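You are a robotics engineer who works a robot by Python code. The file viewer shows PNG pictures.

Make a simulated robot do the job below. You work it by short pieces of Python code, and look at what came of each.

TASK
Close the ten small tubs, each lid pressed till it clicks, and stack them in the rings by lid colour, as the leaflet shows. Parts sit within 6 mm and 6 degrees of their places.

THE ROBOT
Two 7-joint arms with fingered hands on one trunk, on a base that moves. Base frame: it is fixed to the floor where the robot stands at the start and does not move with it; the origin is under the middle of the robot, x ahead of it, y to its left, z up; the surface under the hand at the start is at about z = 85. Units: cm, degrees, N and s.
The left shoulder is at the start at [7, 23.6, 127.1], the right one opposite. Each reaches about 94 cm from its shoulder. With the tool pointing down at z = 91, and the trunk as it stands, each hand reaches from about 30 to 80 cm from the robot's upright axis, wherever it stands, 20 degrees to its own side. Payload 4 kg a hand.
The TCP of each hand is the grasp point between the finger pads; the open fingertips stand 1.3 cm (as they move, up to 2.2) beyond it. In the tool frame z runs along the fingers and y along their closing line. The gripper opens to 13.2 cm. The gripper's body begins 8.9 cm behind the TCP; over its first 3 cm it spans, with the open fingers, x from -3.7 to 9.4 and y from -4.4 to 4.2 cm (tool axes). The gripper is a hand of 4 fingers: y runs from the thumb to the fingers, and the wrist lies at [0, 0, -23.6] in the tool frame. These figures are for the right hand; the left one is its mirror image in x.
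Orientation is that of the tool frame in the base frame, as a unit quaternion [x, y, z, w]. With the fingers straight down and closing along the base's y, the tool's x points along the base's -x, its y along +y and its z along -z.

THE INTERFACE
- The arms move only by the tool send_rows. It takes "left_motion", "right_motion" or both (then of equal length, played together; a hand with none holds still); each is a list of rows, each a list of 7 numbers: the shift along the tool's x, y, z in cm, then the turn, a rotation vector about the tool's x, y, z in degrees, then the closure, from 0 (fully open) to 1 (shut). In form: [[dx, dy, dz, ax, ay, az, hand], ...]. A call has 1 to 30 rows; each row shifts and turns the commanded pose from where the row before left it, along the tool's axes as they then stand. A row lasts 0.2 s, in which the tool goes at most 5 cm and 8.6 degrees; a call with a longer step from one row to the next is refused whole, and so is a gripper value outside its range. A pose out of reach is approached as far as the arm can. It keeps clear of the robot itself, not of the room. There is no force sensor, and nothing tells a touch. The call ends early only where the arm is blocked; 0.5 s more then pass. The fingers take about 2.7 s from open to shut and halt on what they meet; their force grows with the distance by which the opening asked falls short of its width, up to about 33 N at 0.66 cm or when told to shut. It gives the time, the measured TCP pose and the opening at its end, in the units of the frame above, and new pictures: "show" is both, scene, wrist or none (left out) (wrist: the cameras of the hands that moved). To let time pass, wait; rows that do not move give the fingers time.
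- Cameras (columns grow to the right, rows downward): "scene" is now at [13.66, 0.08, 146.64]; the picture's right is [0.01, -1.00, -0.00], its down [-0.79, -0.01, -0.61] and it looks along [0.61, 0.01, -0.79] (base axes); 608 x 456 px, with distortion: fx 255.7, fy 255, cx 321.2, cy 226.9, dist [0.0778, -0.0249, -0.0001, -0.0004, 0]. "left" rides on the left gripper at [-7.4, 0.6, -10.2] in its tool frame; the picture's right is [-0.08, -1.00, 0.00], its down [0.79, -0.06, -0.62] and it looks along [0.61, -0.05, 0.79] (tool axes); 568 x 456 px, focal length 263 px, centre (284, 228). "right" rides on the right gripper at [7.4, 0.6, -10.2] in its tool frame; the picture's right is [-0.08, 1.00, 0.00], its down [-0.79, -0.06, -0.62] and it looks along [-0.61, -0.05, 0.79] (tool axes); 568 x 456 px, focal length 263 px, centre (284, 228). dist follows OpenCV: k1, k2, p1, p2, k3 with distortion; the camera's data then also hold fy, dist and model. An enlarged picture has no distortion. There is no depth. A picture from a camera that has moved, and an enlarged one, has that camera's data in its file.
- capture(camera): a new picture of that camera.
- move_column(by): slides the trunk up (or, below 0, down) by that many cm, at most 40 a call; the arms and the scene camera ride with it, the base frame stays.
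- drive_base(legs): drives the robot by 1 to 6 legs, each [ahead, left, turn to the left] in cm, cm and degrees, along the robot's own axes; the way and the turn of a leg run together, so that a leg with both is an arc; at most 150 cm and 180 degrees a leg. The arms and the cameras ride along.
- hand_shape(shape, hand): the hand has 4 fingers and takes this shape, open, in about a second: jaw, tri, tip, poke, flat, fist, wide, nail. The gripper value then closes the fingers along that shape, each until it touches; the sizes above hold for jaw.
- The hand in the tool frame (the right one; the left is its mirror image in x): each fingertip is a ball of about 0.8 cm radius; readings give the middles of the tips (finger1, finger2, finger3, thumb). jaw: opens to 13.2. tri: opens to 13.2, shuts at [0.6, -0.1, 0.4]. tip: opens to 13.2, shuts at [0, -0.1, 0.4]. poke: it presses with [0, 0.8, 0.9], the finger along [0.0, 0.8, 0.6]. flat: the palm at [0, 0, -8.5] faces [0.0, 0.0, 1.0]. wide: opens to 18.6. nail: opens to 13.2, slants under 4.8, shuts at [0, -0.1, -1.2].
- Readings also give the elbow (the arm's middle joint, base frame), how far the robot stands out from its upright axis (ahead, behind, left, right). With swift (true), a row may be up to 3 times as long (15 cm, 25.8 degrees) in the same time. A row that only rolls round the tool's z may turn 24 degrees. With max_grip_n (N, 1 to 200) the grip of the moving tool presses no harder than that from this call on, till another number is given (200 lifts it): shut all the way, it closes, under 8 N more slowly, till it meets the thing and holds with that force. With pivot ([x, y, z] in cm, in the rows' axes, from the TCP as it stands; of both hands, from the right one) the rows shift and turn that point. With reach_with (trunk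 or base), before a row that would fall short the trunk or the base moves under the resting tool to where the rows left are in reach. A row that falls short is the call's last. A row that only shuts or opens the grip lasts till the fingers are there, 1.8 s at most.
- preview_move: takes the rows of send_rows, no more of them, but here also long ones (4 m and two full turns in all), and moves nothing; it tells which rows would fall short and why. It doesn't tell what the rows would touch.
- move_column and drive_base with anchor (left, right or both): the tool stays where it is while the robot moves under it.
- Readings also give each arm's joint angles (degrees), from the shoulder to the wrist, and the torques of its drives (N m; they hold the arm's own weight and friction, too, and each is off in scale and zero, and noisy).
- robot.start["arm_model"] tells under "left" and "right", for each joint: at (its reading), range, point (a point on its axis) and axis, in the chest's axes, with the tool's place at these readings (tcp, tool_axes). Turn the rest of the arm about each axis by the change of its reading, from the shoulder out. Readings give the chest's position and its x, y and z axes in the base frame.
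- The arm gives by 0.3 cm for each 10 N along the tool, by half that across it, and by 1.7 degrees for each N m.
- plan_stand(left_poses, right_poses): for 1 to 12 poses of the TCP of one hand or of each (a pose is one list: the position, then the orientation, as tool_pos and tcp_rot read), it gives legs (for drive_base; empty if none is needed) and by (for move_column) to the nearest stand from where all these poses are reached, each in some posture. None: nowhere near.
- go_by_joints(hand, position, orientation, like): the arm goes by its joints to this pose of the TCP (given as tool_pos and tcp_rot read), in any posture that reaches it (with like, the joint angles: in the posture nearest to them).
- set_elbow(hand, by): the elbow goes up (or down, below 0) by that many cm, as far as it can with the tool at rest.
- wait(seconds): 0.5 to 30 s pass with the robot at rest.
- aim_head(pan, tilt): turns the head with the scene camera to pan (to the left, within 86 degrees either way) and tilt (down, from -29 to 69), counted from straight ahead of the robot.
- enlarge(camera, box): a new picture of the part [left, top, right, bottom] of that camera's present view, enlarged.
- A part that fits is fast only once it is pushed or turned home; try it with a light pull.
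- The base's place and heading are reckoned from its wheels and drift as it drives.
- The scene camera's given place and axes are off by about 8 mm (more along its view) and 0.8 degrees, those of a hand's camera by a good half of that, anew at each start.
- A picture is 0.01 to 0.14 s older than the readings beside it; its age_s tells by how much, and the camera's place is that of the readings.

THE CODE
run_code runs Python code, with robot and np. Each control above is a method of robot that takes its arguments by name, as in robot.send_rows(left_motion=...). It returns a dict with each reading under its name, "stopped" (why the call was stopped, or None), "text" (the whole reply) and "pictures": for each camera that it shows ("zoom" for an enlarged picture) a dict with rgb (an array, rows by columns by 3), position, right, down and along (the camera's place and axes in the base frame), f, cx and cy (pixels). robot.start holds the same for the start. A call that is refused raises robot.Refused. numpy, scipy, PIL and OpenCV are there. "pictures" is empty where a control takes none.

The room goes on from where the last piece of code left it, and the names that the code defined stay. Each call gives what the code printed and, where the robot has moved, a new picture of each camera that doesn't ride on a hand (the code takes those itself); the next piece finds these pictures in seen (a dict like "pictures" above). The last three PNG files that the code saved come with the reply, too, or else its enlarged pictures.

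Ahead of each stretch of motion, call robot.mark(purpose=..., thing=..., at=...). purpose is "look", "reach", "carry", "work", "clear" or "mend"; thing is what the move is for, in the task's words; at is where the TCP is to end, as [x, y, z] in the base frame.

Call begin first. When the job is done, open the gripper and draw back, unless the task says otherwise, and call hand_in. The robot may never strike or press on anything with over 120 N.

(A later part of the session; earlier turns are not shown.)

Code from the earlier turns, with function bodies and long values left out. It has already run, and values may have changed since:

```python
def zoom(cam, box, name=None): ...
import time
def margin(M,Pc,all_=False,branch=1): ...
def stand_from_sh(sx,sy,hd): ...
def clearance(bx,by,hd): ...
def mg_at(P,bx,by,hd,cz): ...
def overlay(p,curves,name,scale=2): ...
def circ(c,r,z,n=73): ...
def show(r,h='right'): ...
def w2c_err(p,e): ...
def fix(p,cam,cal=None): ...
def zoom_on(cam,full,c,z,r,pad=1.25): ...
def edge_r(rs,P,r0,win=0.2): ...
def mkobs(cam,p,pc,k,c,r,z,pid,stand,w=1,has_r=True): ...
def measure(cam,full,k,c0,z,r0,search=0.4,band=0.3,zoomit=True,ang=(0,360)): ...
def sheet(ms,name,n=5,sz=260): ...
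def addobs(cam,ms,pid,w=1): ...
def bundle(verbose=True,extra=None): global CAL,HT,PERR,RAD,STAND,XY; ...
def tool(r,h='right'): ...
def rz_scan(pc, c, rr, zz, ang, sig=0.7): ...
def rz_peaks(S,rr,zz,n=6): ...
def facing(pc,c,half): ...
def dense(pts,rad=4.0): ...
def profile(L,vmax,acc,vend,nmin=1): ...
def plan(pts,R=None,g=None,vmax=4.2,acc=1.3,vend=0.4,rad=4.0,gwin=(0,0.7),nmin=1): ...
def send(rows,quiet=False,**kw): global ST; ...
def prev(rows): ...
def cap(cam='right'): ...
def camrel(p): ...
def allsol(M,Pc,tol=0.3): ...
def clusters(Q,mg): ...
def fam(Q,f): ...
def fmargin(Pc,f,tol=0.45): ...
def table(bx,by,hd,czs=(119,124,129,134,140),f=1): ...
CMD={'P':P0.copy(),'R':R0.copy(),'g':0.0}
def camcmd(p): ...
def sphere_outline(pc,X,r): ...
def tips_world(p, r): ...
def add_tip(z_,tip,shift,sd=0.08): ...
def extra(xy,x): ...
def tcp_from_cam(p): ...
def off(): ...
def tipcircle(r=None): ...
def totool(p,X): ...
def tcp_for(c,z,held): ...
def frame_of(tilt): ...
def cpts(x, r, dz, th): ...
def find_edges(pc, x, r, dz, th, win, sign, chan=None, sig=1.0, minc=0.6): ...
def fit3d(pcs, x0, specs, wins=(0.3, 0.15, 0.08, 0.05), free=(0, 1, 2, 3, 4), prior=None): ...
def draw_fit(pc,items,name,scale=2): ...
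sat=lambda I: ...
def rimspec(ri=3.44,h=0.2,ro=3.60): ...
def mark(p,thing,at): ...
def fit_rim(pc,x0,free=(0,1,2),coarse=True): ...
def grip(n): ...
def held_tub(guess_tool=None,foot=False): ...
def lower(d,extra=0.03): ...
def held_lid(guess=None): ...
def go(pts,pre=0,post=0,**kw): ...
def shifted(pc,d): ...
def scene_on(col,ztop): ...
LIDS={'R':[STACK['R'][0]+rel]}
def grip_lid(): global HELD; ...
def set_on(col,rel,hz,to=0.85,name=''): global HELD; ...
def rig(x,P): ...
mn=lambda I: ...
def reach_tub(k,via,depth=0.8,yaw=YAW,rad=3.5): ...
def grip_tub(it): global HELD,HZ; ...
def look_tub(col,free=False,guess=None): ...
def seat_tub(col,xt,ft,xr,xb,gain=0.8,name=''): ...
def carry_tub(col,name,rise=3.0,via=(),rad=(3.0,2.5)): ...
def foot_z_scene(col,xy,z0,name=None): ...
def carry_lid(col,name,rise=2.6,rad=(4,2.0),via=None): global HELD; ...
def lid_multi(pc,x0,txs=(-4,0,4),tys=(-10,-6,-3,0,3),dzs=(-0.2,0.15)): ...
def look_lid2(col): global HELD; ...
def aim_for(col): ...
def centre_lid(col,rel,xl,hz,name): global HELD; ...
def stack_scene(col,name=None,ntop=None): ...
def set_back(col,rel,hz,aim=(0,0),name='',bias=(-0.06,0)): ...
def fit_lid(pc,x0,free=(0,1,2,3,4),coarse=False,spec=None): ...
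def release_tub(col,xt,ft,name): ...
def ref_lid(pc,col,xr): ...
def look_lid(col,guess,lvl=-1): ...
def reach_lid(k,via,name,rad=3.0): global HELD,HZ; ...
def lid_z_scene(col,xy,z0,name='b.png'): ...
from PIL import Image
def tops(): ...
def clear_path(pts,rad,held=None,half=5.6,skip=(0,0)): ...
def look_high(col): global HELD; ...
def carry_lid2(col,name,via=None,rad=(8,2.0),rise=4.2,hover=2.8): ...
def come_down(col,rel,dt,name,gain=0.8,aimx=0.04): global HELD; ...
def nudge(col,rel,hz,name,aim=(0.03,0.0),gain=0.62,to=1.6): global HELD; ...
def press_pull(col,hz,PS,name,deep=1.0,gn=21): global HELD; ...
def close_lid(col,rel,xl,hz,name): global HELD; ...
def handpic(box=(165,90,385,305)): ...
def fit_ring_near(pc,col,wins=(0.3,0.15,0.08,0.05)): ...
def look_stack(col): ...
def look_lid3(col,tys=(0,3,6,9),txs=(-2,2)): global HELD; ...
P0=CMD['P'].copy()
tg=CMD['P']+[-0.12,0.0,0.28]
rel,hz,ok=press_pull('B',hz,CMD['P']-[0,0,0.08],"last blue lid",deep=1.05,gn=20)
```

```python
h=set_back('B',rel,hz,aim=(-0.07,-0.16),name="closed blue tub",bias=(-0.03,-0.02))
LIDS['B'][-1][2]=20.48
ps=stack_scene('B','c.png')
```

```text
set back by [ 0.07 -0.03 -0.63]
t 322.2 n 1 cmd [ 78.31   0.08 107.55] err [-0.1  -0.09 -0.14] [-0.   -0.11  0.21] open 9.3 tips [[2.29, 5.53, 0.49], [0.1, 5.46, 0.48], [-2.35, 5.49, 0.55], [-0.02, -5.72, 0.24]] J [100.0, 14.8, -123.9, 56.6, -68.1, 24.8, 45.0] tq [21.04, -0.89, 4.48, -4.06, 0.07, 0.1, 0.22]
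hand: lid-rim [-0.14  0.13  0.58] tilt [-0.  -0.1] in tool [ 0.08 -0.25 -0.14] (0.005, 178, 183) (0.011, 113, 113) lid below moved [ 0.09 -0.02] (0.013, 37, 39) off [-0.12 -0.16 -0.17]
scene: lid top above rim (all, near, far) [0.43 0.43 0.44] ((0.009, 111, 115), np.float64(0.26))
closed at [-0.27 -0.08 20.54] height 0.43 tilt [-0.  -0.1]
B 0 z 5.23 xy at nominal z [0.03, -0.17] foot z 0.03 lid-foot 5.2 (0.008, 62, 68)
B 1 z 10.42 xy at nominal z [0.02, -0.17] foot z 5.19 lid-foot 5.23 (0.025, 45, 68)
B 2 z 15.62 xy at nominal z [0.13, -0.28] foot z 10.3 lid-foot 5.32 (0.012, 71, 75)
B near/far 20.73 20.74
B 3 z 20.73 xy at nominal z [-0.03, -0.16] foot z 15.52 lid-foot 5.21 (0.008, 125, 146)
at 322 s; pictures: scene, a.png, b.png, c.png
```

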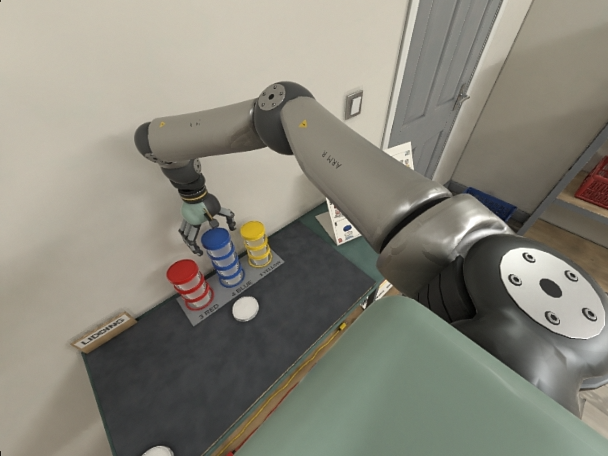

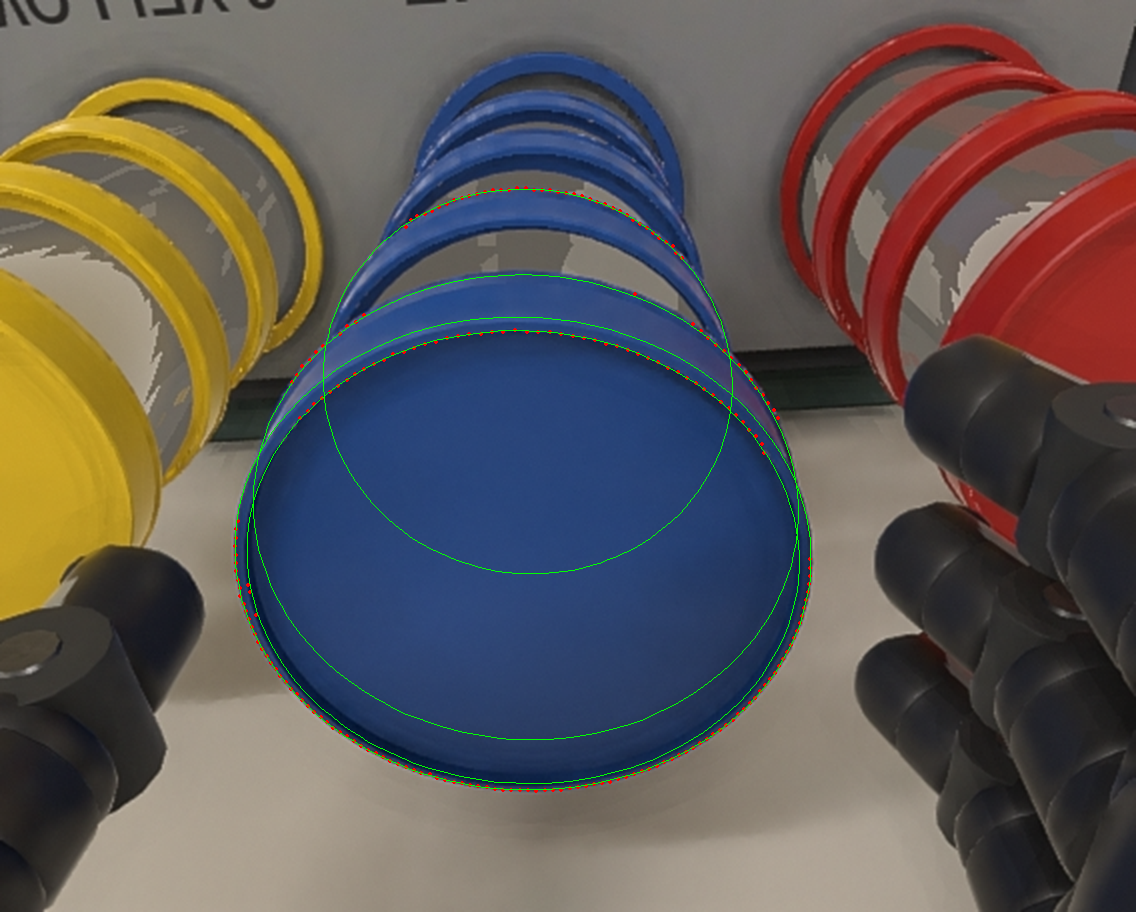

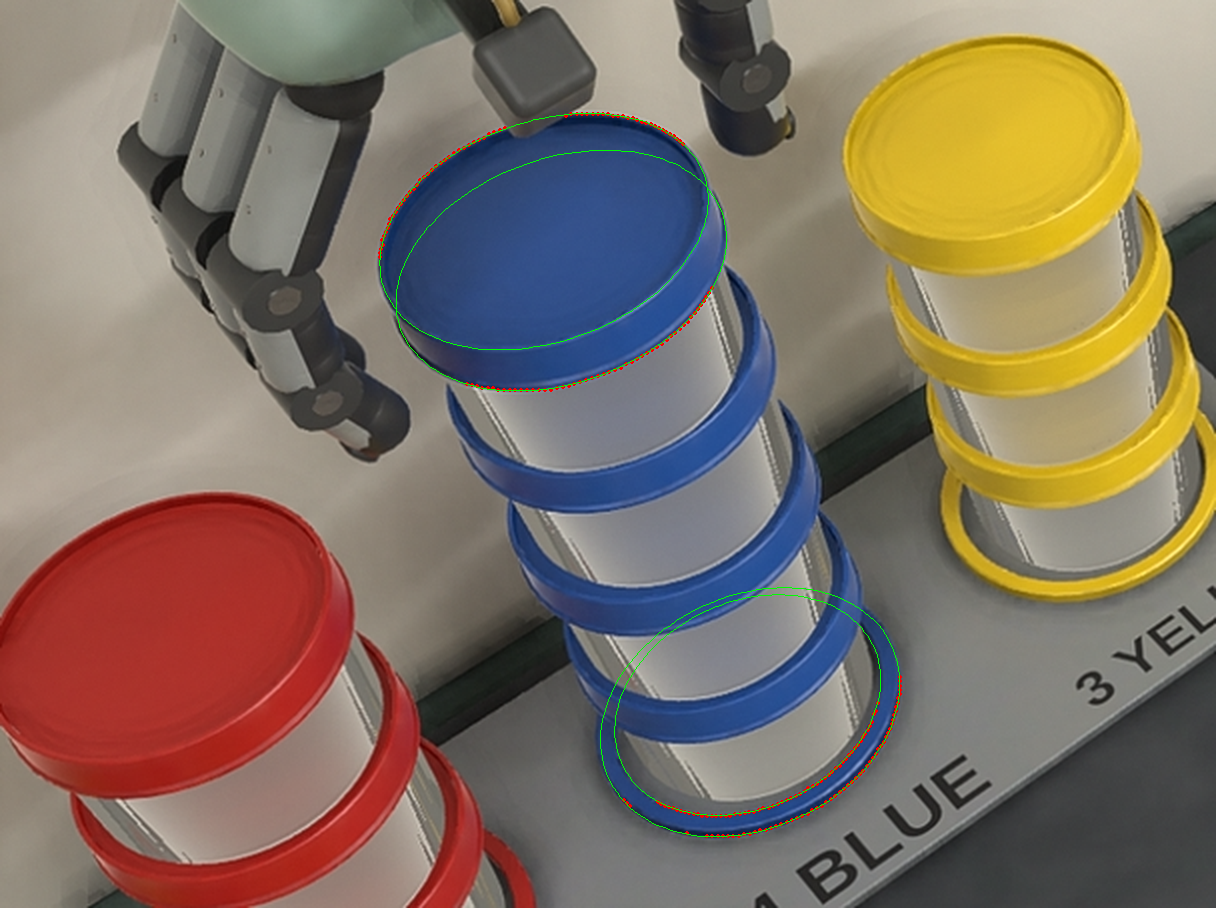

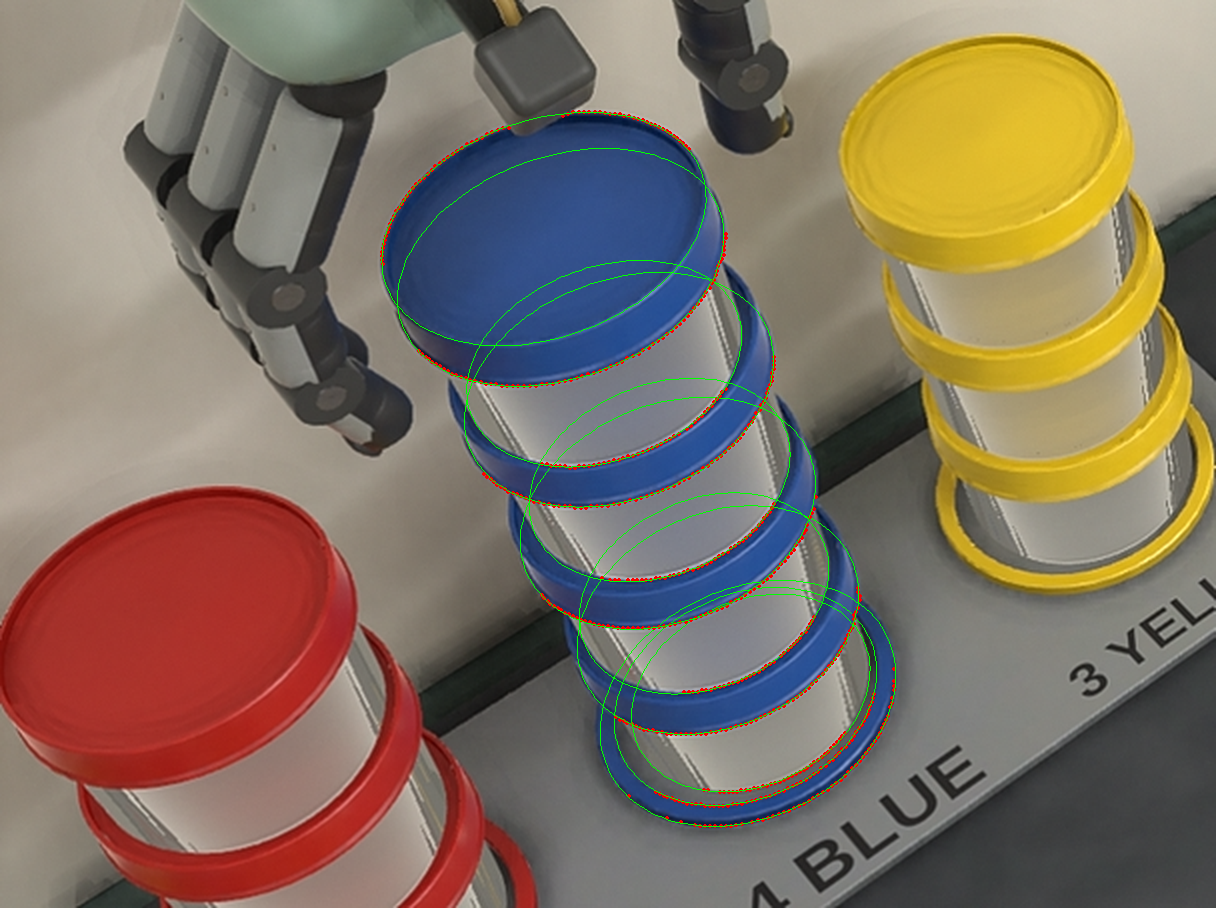

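```python
P0=CMD['P'].copy(); tg=np.array([58.0,-10.0,116.0])
pts=[P0+[0,0,5.5],tg]; print(clear_path(pts,[2.0],skip=(3,0)),clear_path(pts,[2.0],half=7.4,skip=(6,0)))
mark("clear","the finished stacks",tg)
go(pts,g=0.0,rad=[2.0],gwin=(0.25,0.8),vend=0.3,post=2)
time.sleep(0.7)
for c in 'RBY':
    try: ps=stack_scene(c)
    except Exception as e: print(c,'fit failed',e)
z_=zoom('scene',[150,200,300,330]); Image.fromarray(z_['rgb']).resize((1216,912),Image.BICUBIC).save('a.png')
r_=cap('right'); Image.fromarray(r_['rgb'][::-1,::-1]).resize((1136,912),Image.BICUBIC).save('b.png')
z_=zoom('scene',[310,130,440,250]); Image.fromarray(z_['rgb']).resize((1216,912),Image.BICUBIC).save('c.png')
```

```text
{'R': (7.64, [78.3, 0.1, 111.0], 1), 'B': (2.78, [78.3, 0.1, 111.0], 3), 'Y': (7.77, [78.3, 0.1, 111.0], 3)} {'R': (9.55, [77.2, -0.5, 113.1], 0), 'B': (5.24, [76.5, -0.8, 113.3], 0), 'Y': (9.61, [77.2, -0.5, 113.1], 3)}
t 325.3 n 12 cmd [ 58. -10. 116.] err [-0.01 -0.32  0.04] [-0.   -0.11  0.21] open 13.18 tips [[2.28, 7.35, 0.52], [0.03, 7.39, 0.48], [-2.35, 7.43, 0.56], [0.08, -7.49, 0.35]] J [122.7, 53.3, -123.2, 115.0, -76.4, 14.4, 59.0] tq [12.76, -6.17, 6.29, -2.34, 0.14, 0.13, 0.26]
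R 0 z 5.22 xy at nominal z [0.06, -0.16] foot z 0.03 lid-foot 5.19 (0.021, 53, 65)
R 1 z 10.4 xy at nominal z [-0.01, -0.09] foot z 5.17 lid-foot 5.23 (0.032, 27, 58)
R near/far 15.55 15.56
R 2 z 15.56 xy at nominal z [0.01, -0.17] foot z 10.33 lid-foot 5.23 (0.031, 53, 109)
B 0 z 5.23 xy at nominal z [0.03, -0.16] foot z 0.03 lid-foot 5.2 (0.01, 63, 69)
B 1 z 10.4 xy at nominal z [0.02, -0.15] foot z 5.19 lid-foot 5.21 (0.015, 50, 68)
B 2 z 15.62 xy at nominal z [0.14, -0.27] foot z 10.29 lid-foot 5.33 (0.009, 67, 75)
B near/far 20.72 20.74
B 3 z 20.74 xy at nominal z [-0.01, -0.14] foot z 15.52 lid-foot 5.22 (0.008, 137, 155)
Y 0 z 5.14 xy at nominal z [-0.06, -0.16] foot z -0.03 lid-foot 5.17 (0.02, 32, 44)
Y 1 z 10.26 xy at nominal z [0.03, -0.11] foot z 5.06 lid-foot 5.2 (0.017, 27, 36)
Y near/far 15.39 15.48
Y 2 z 15.47 xy at nominal z [0.11, -0.06] foot z 10.18 lid-foot 5.29 (0.024, 37, 70)
at 325 s; pictures: scene, a.png, b.png, c.png
```

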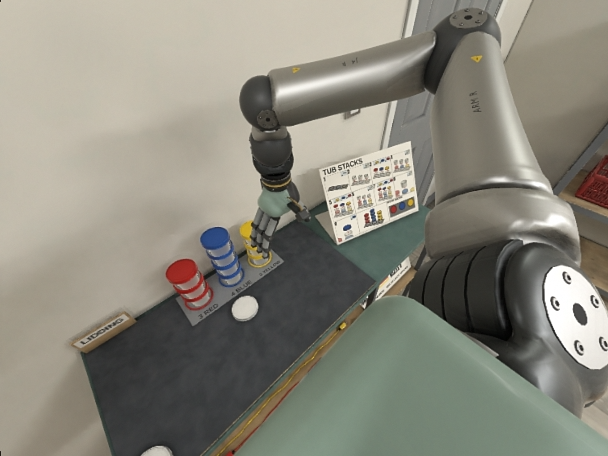

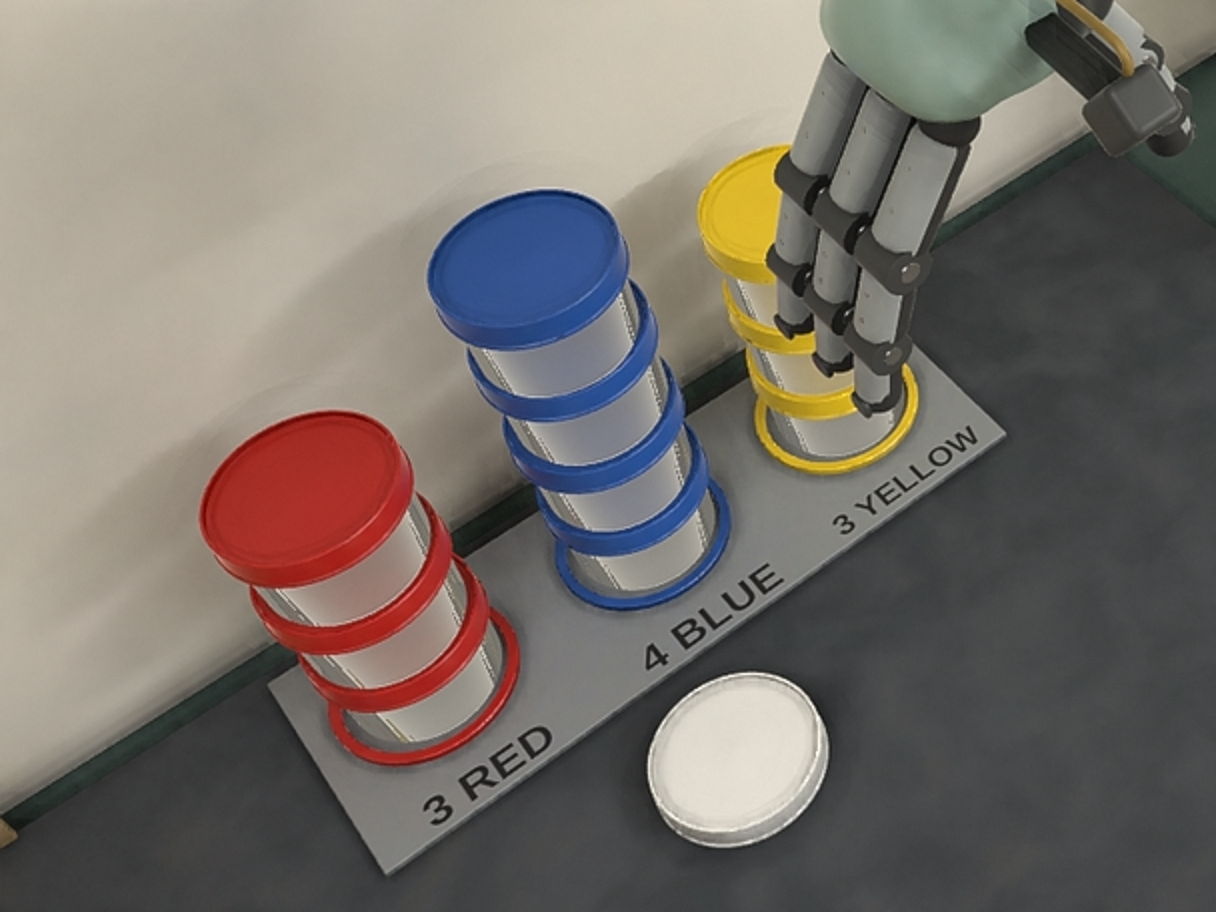

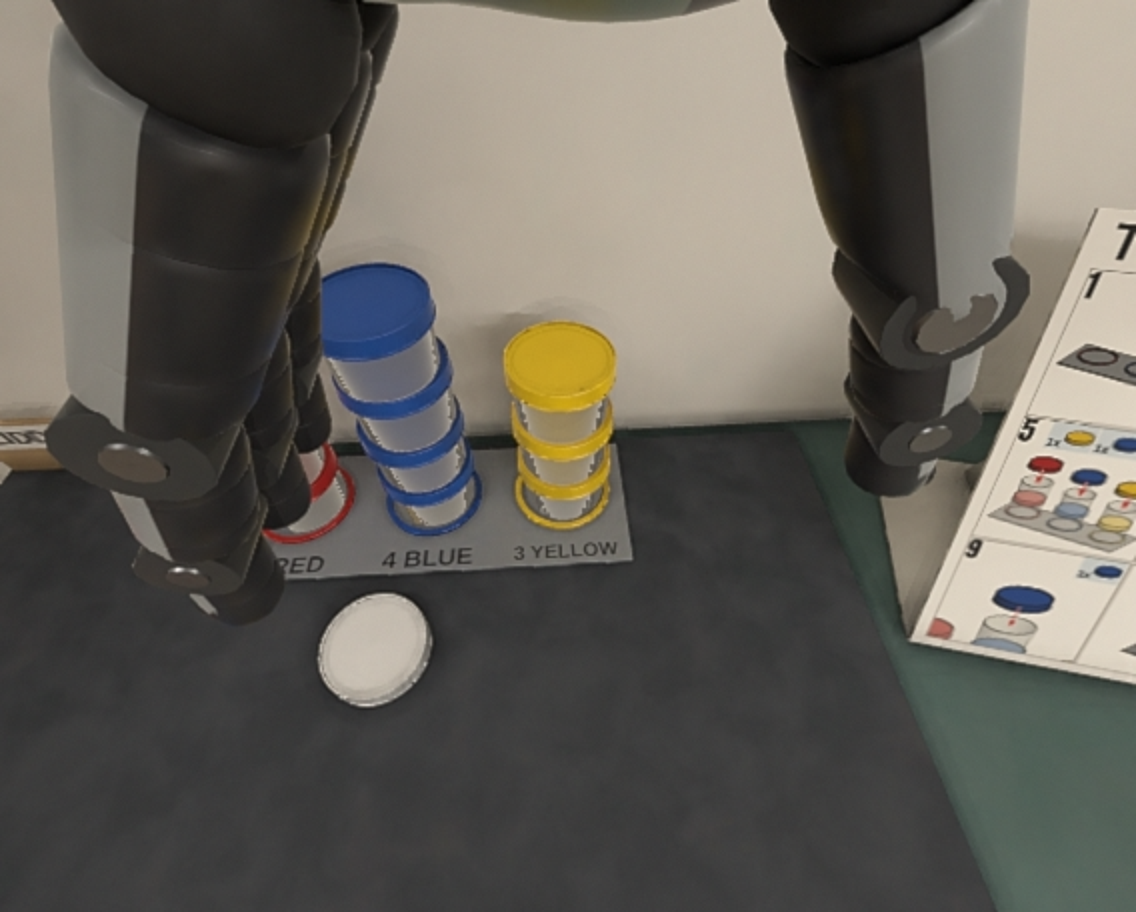

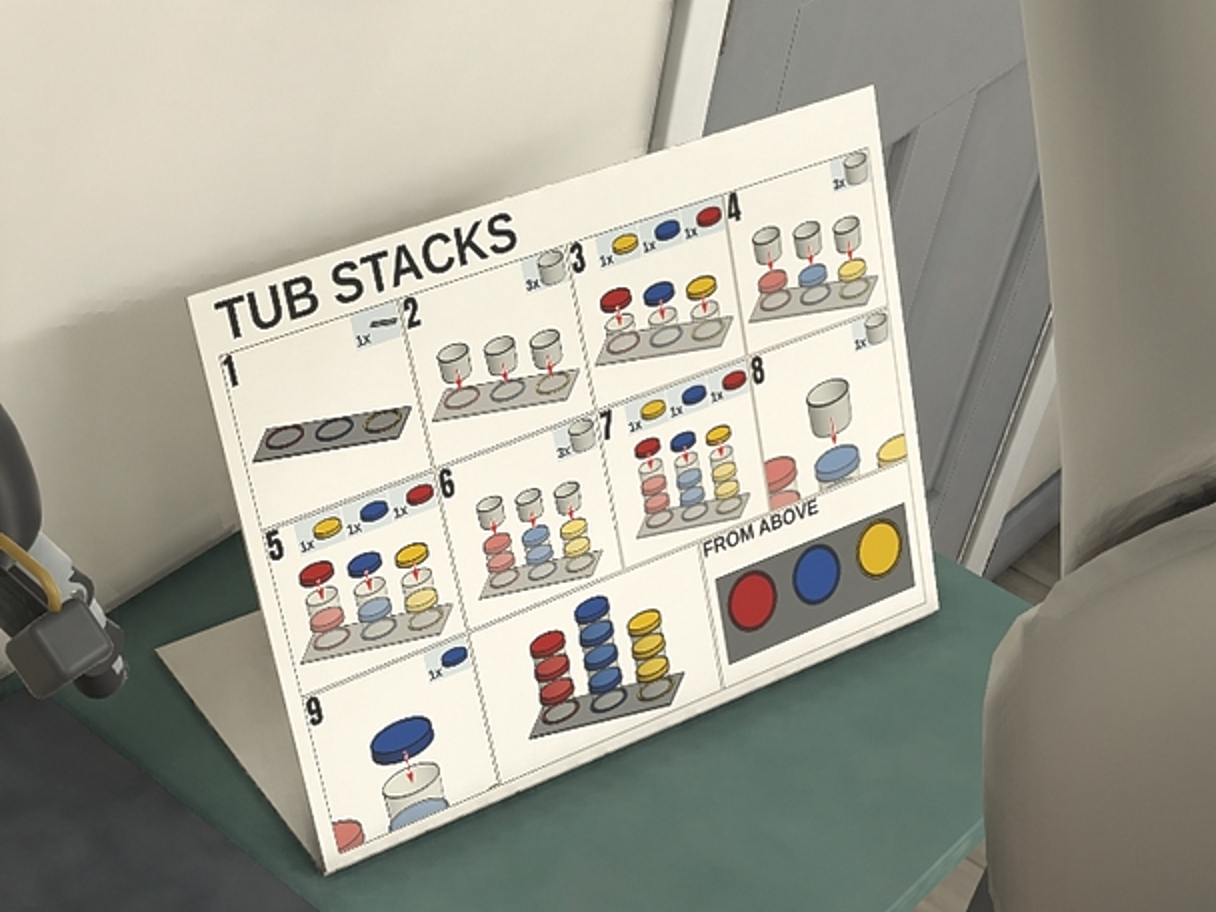

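Request:
hand_in()

```text
Handed in.
```

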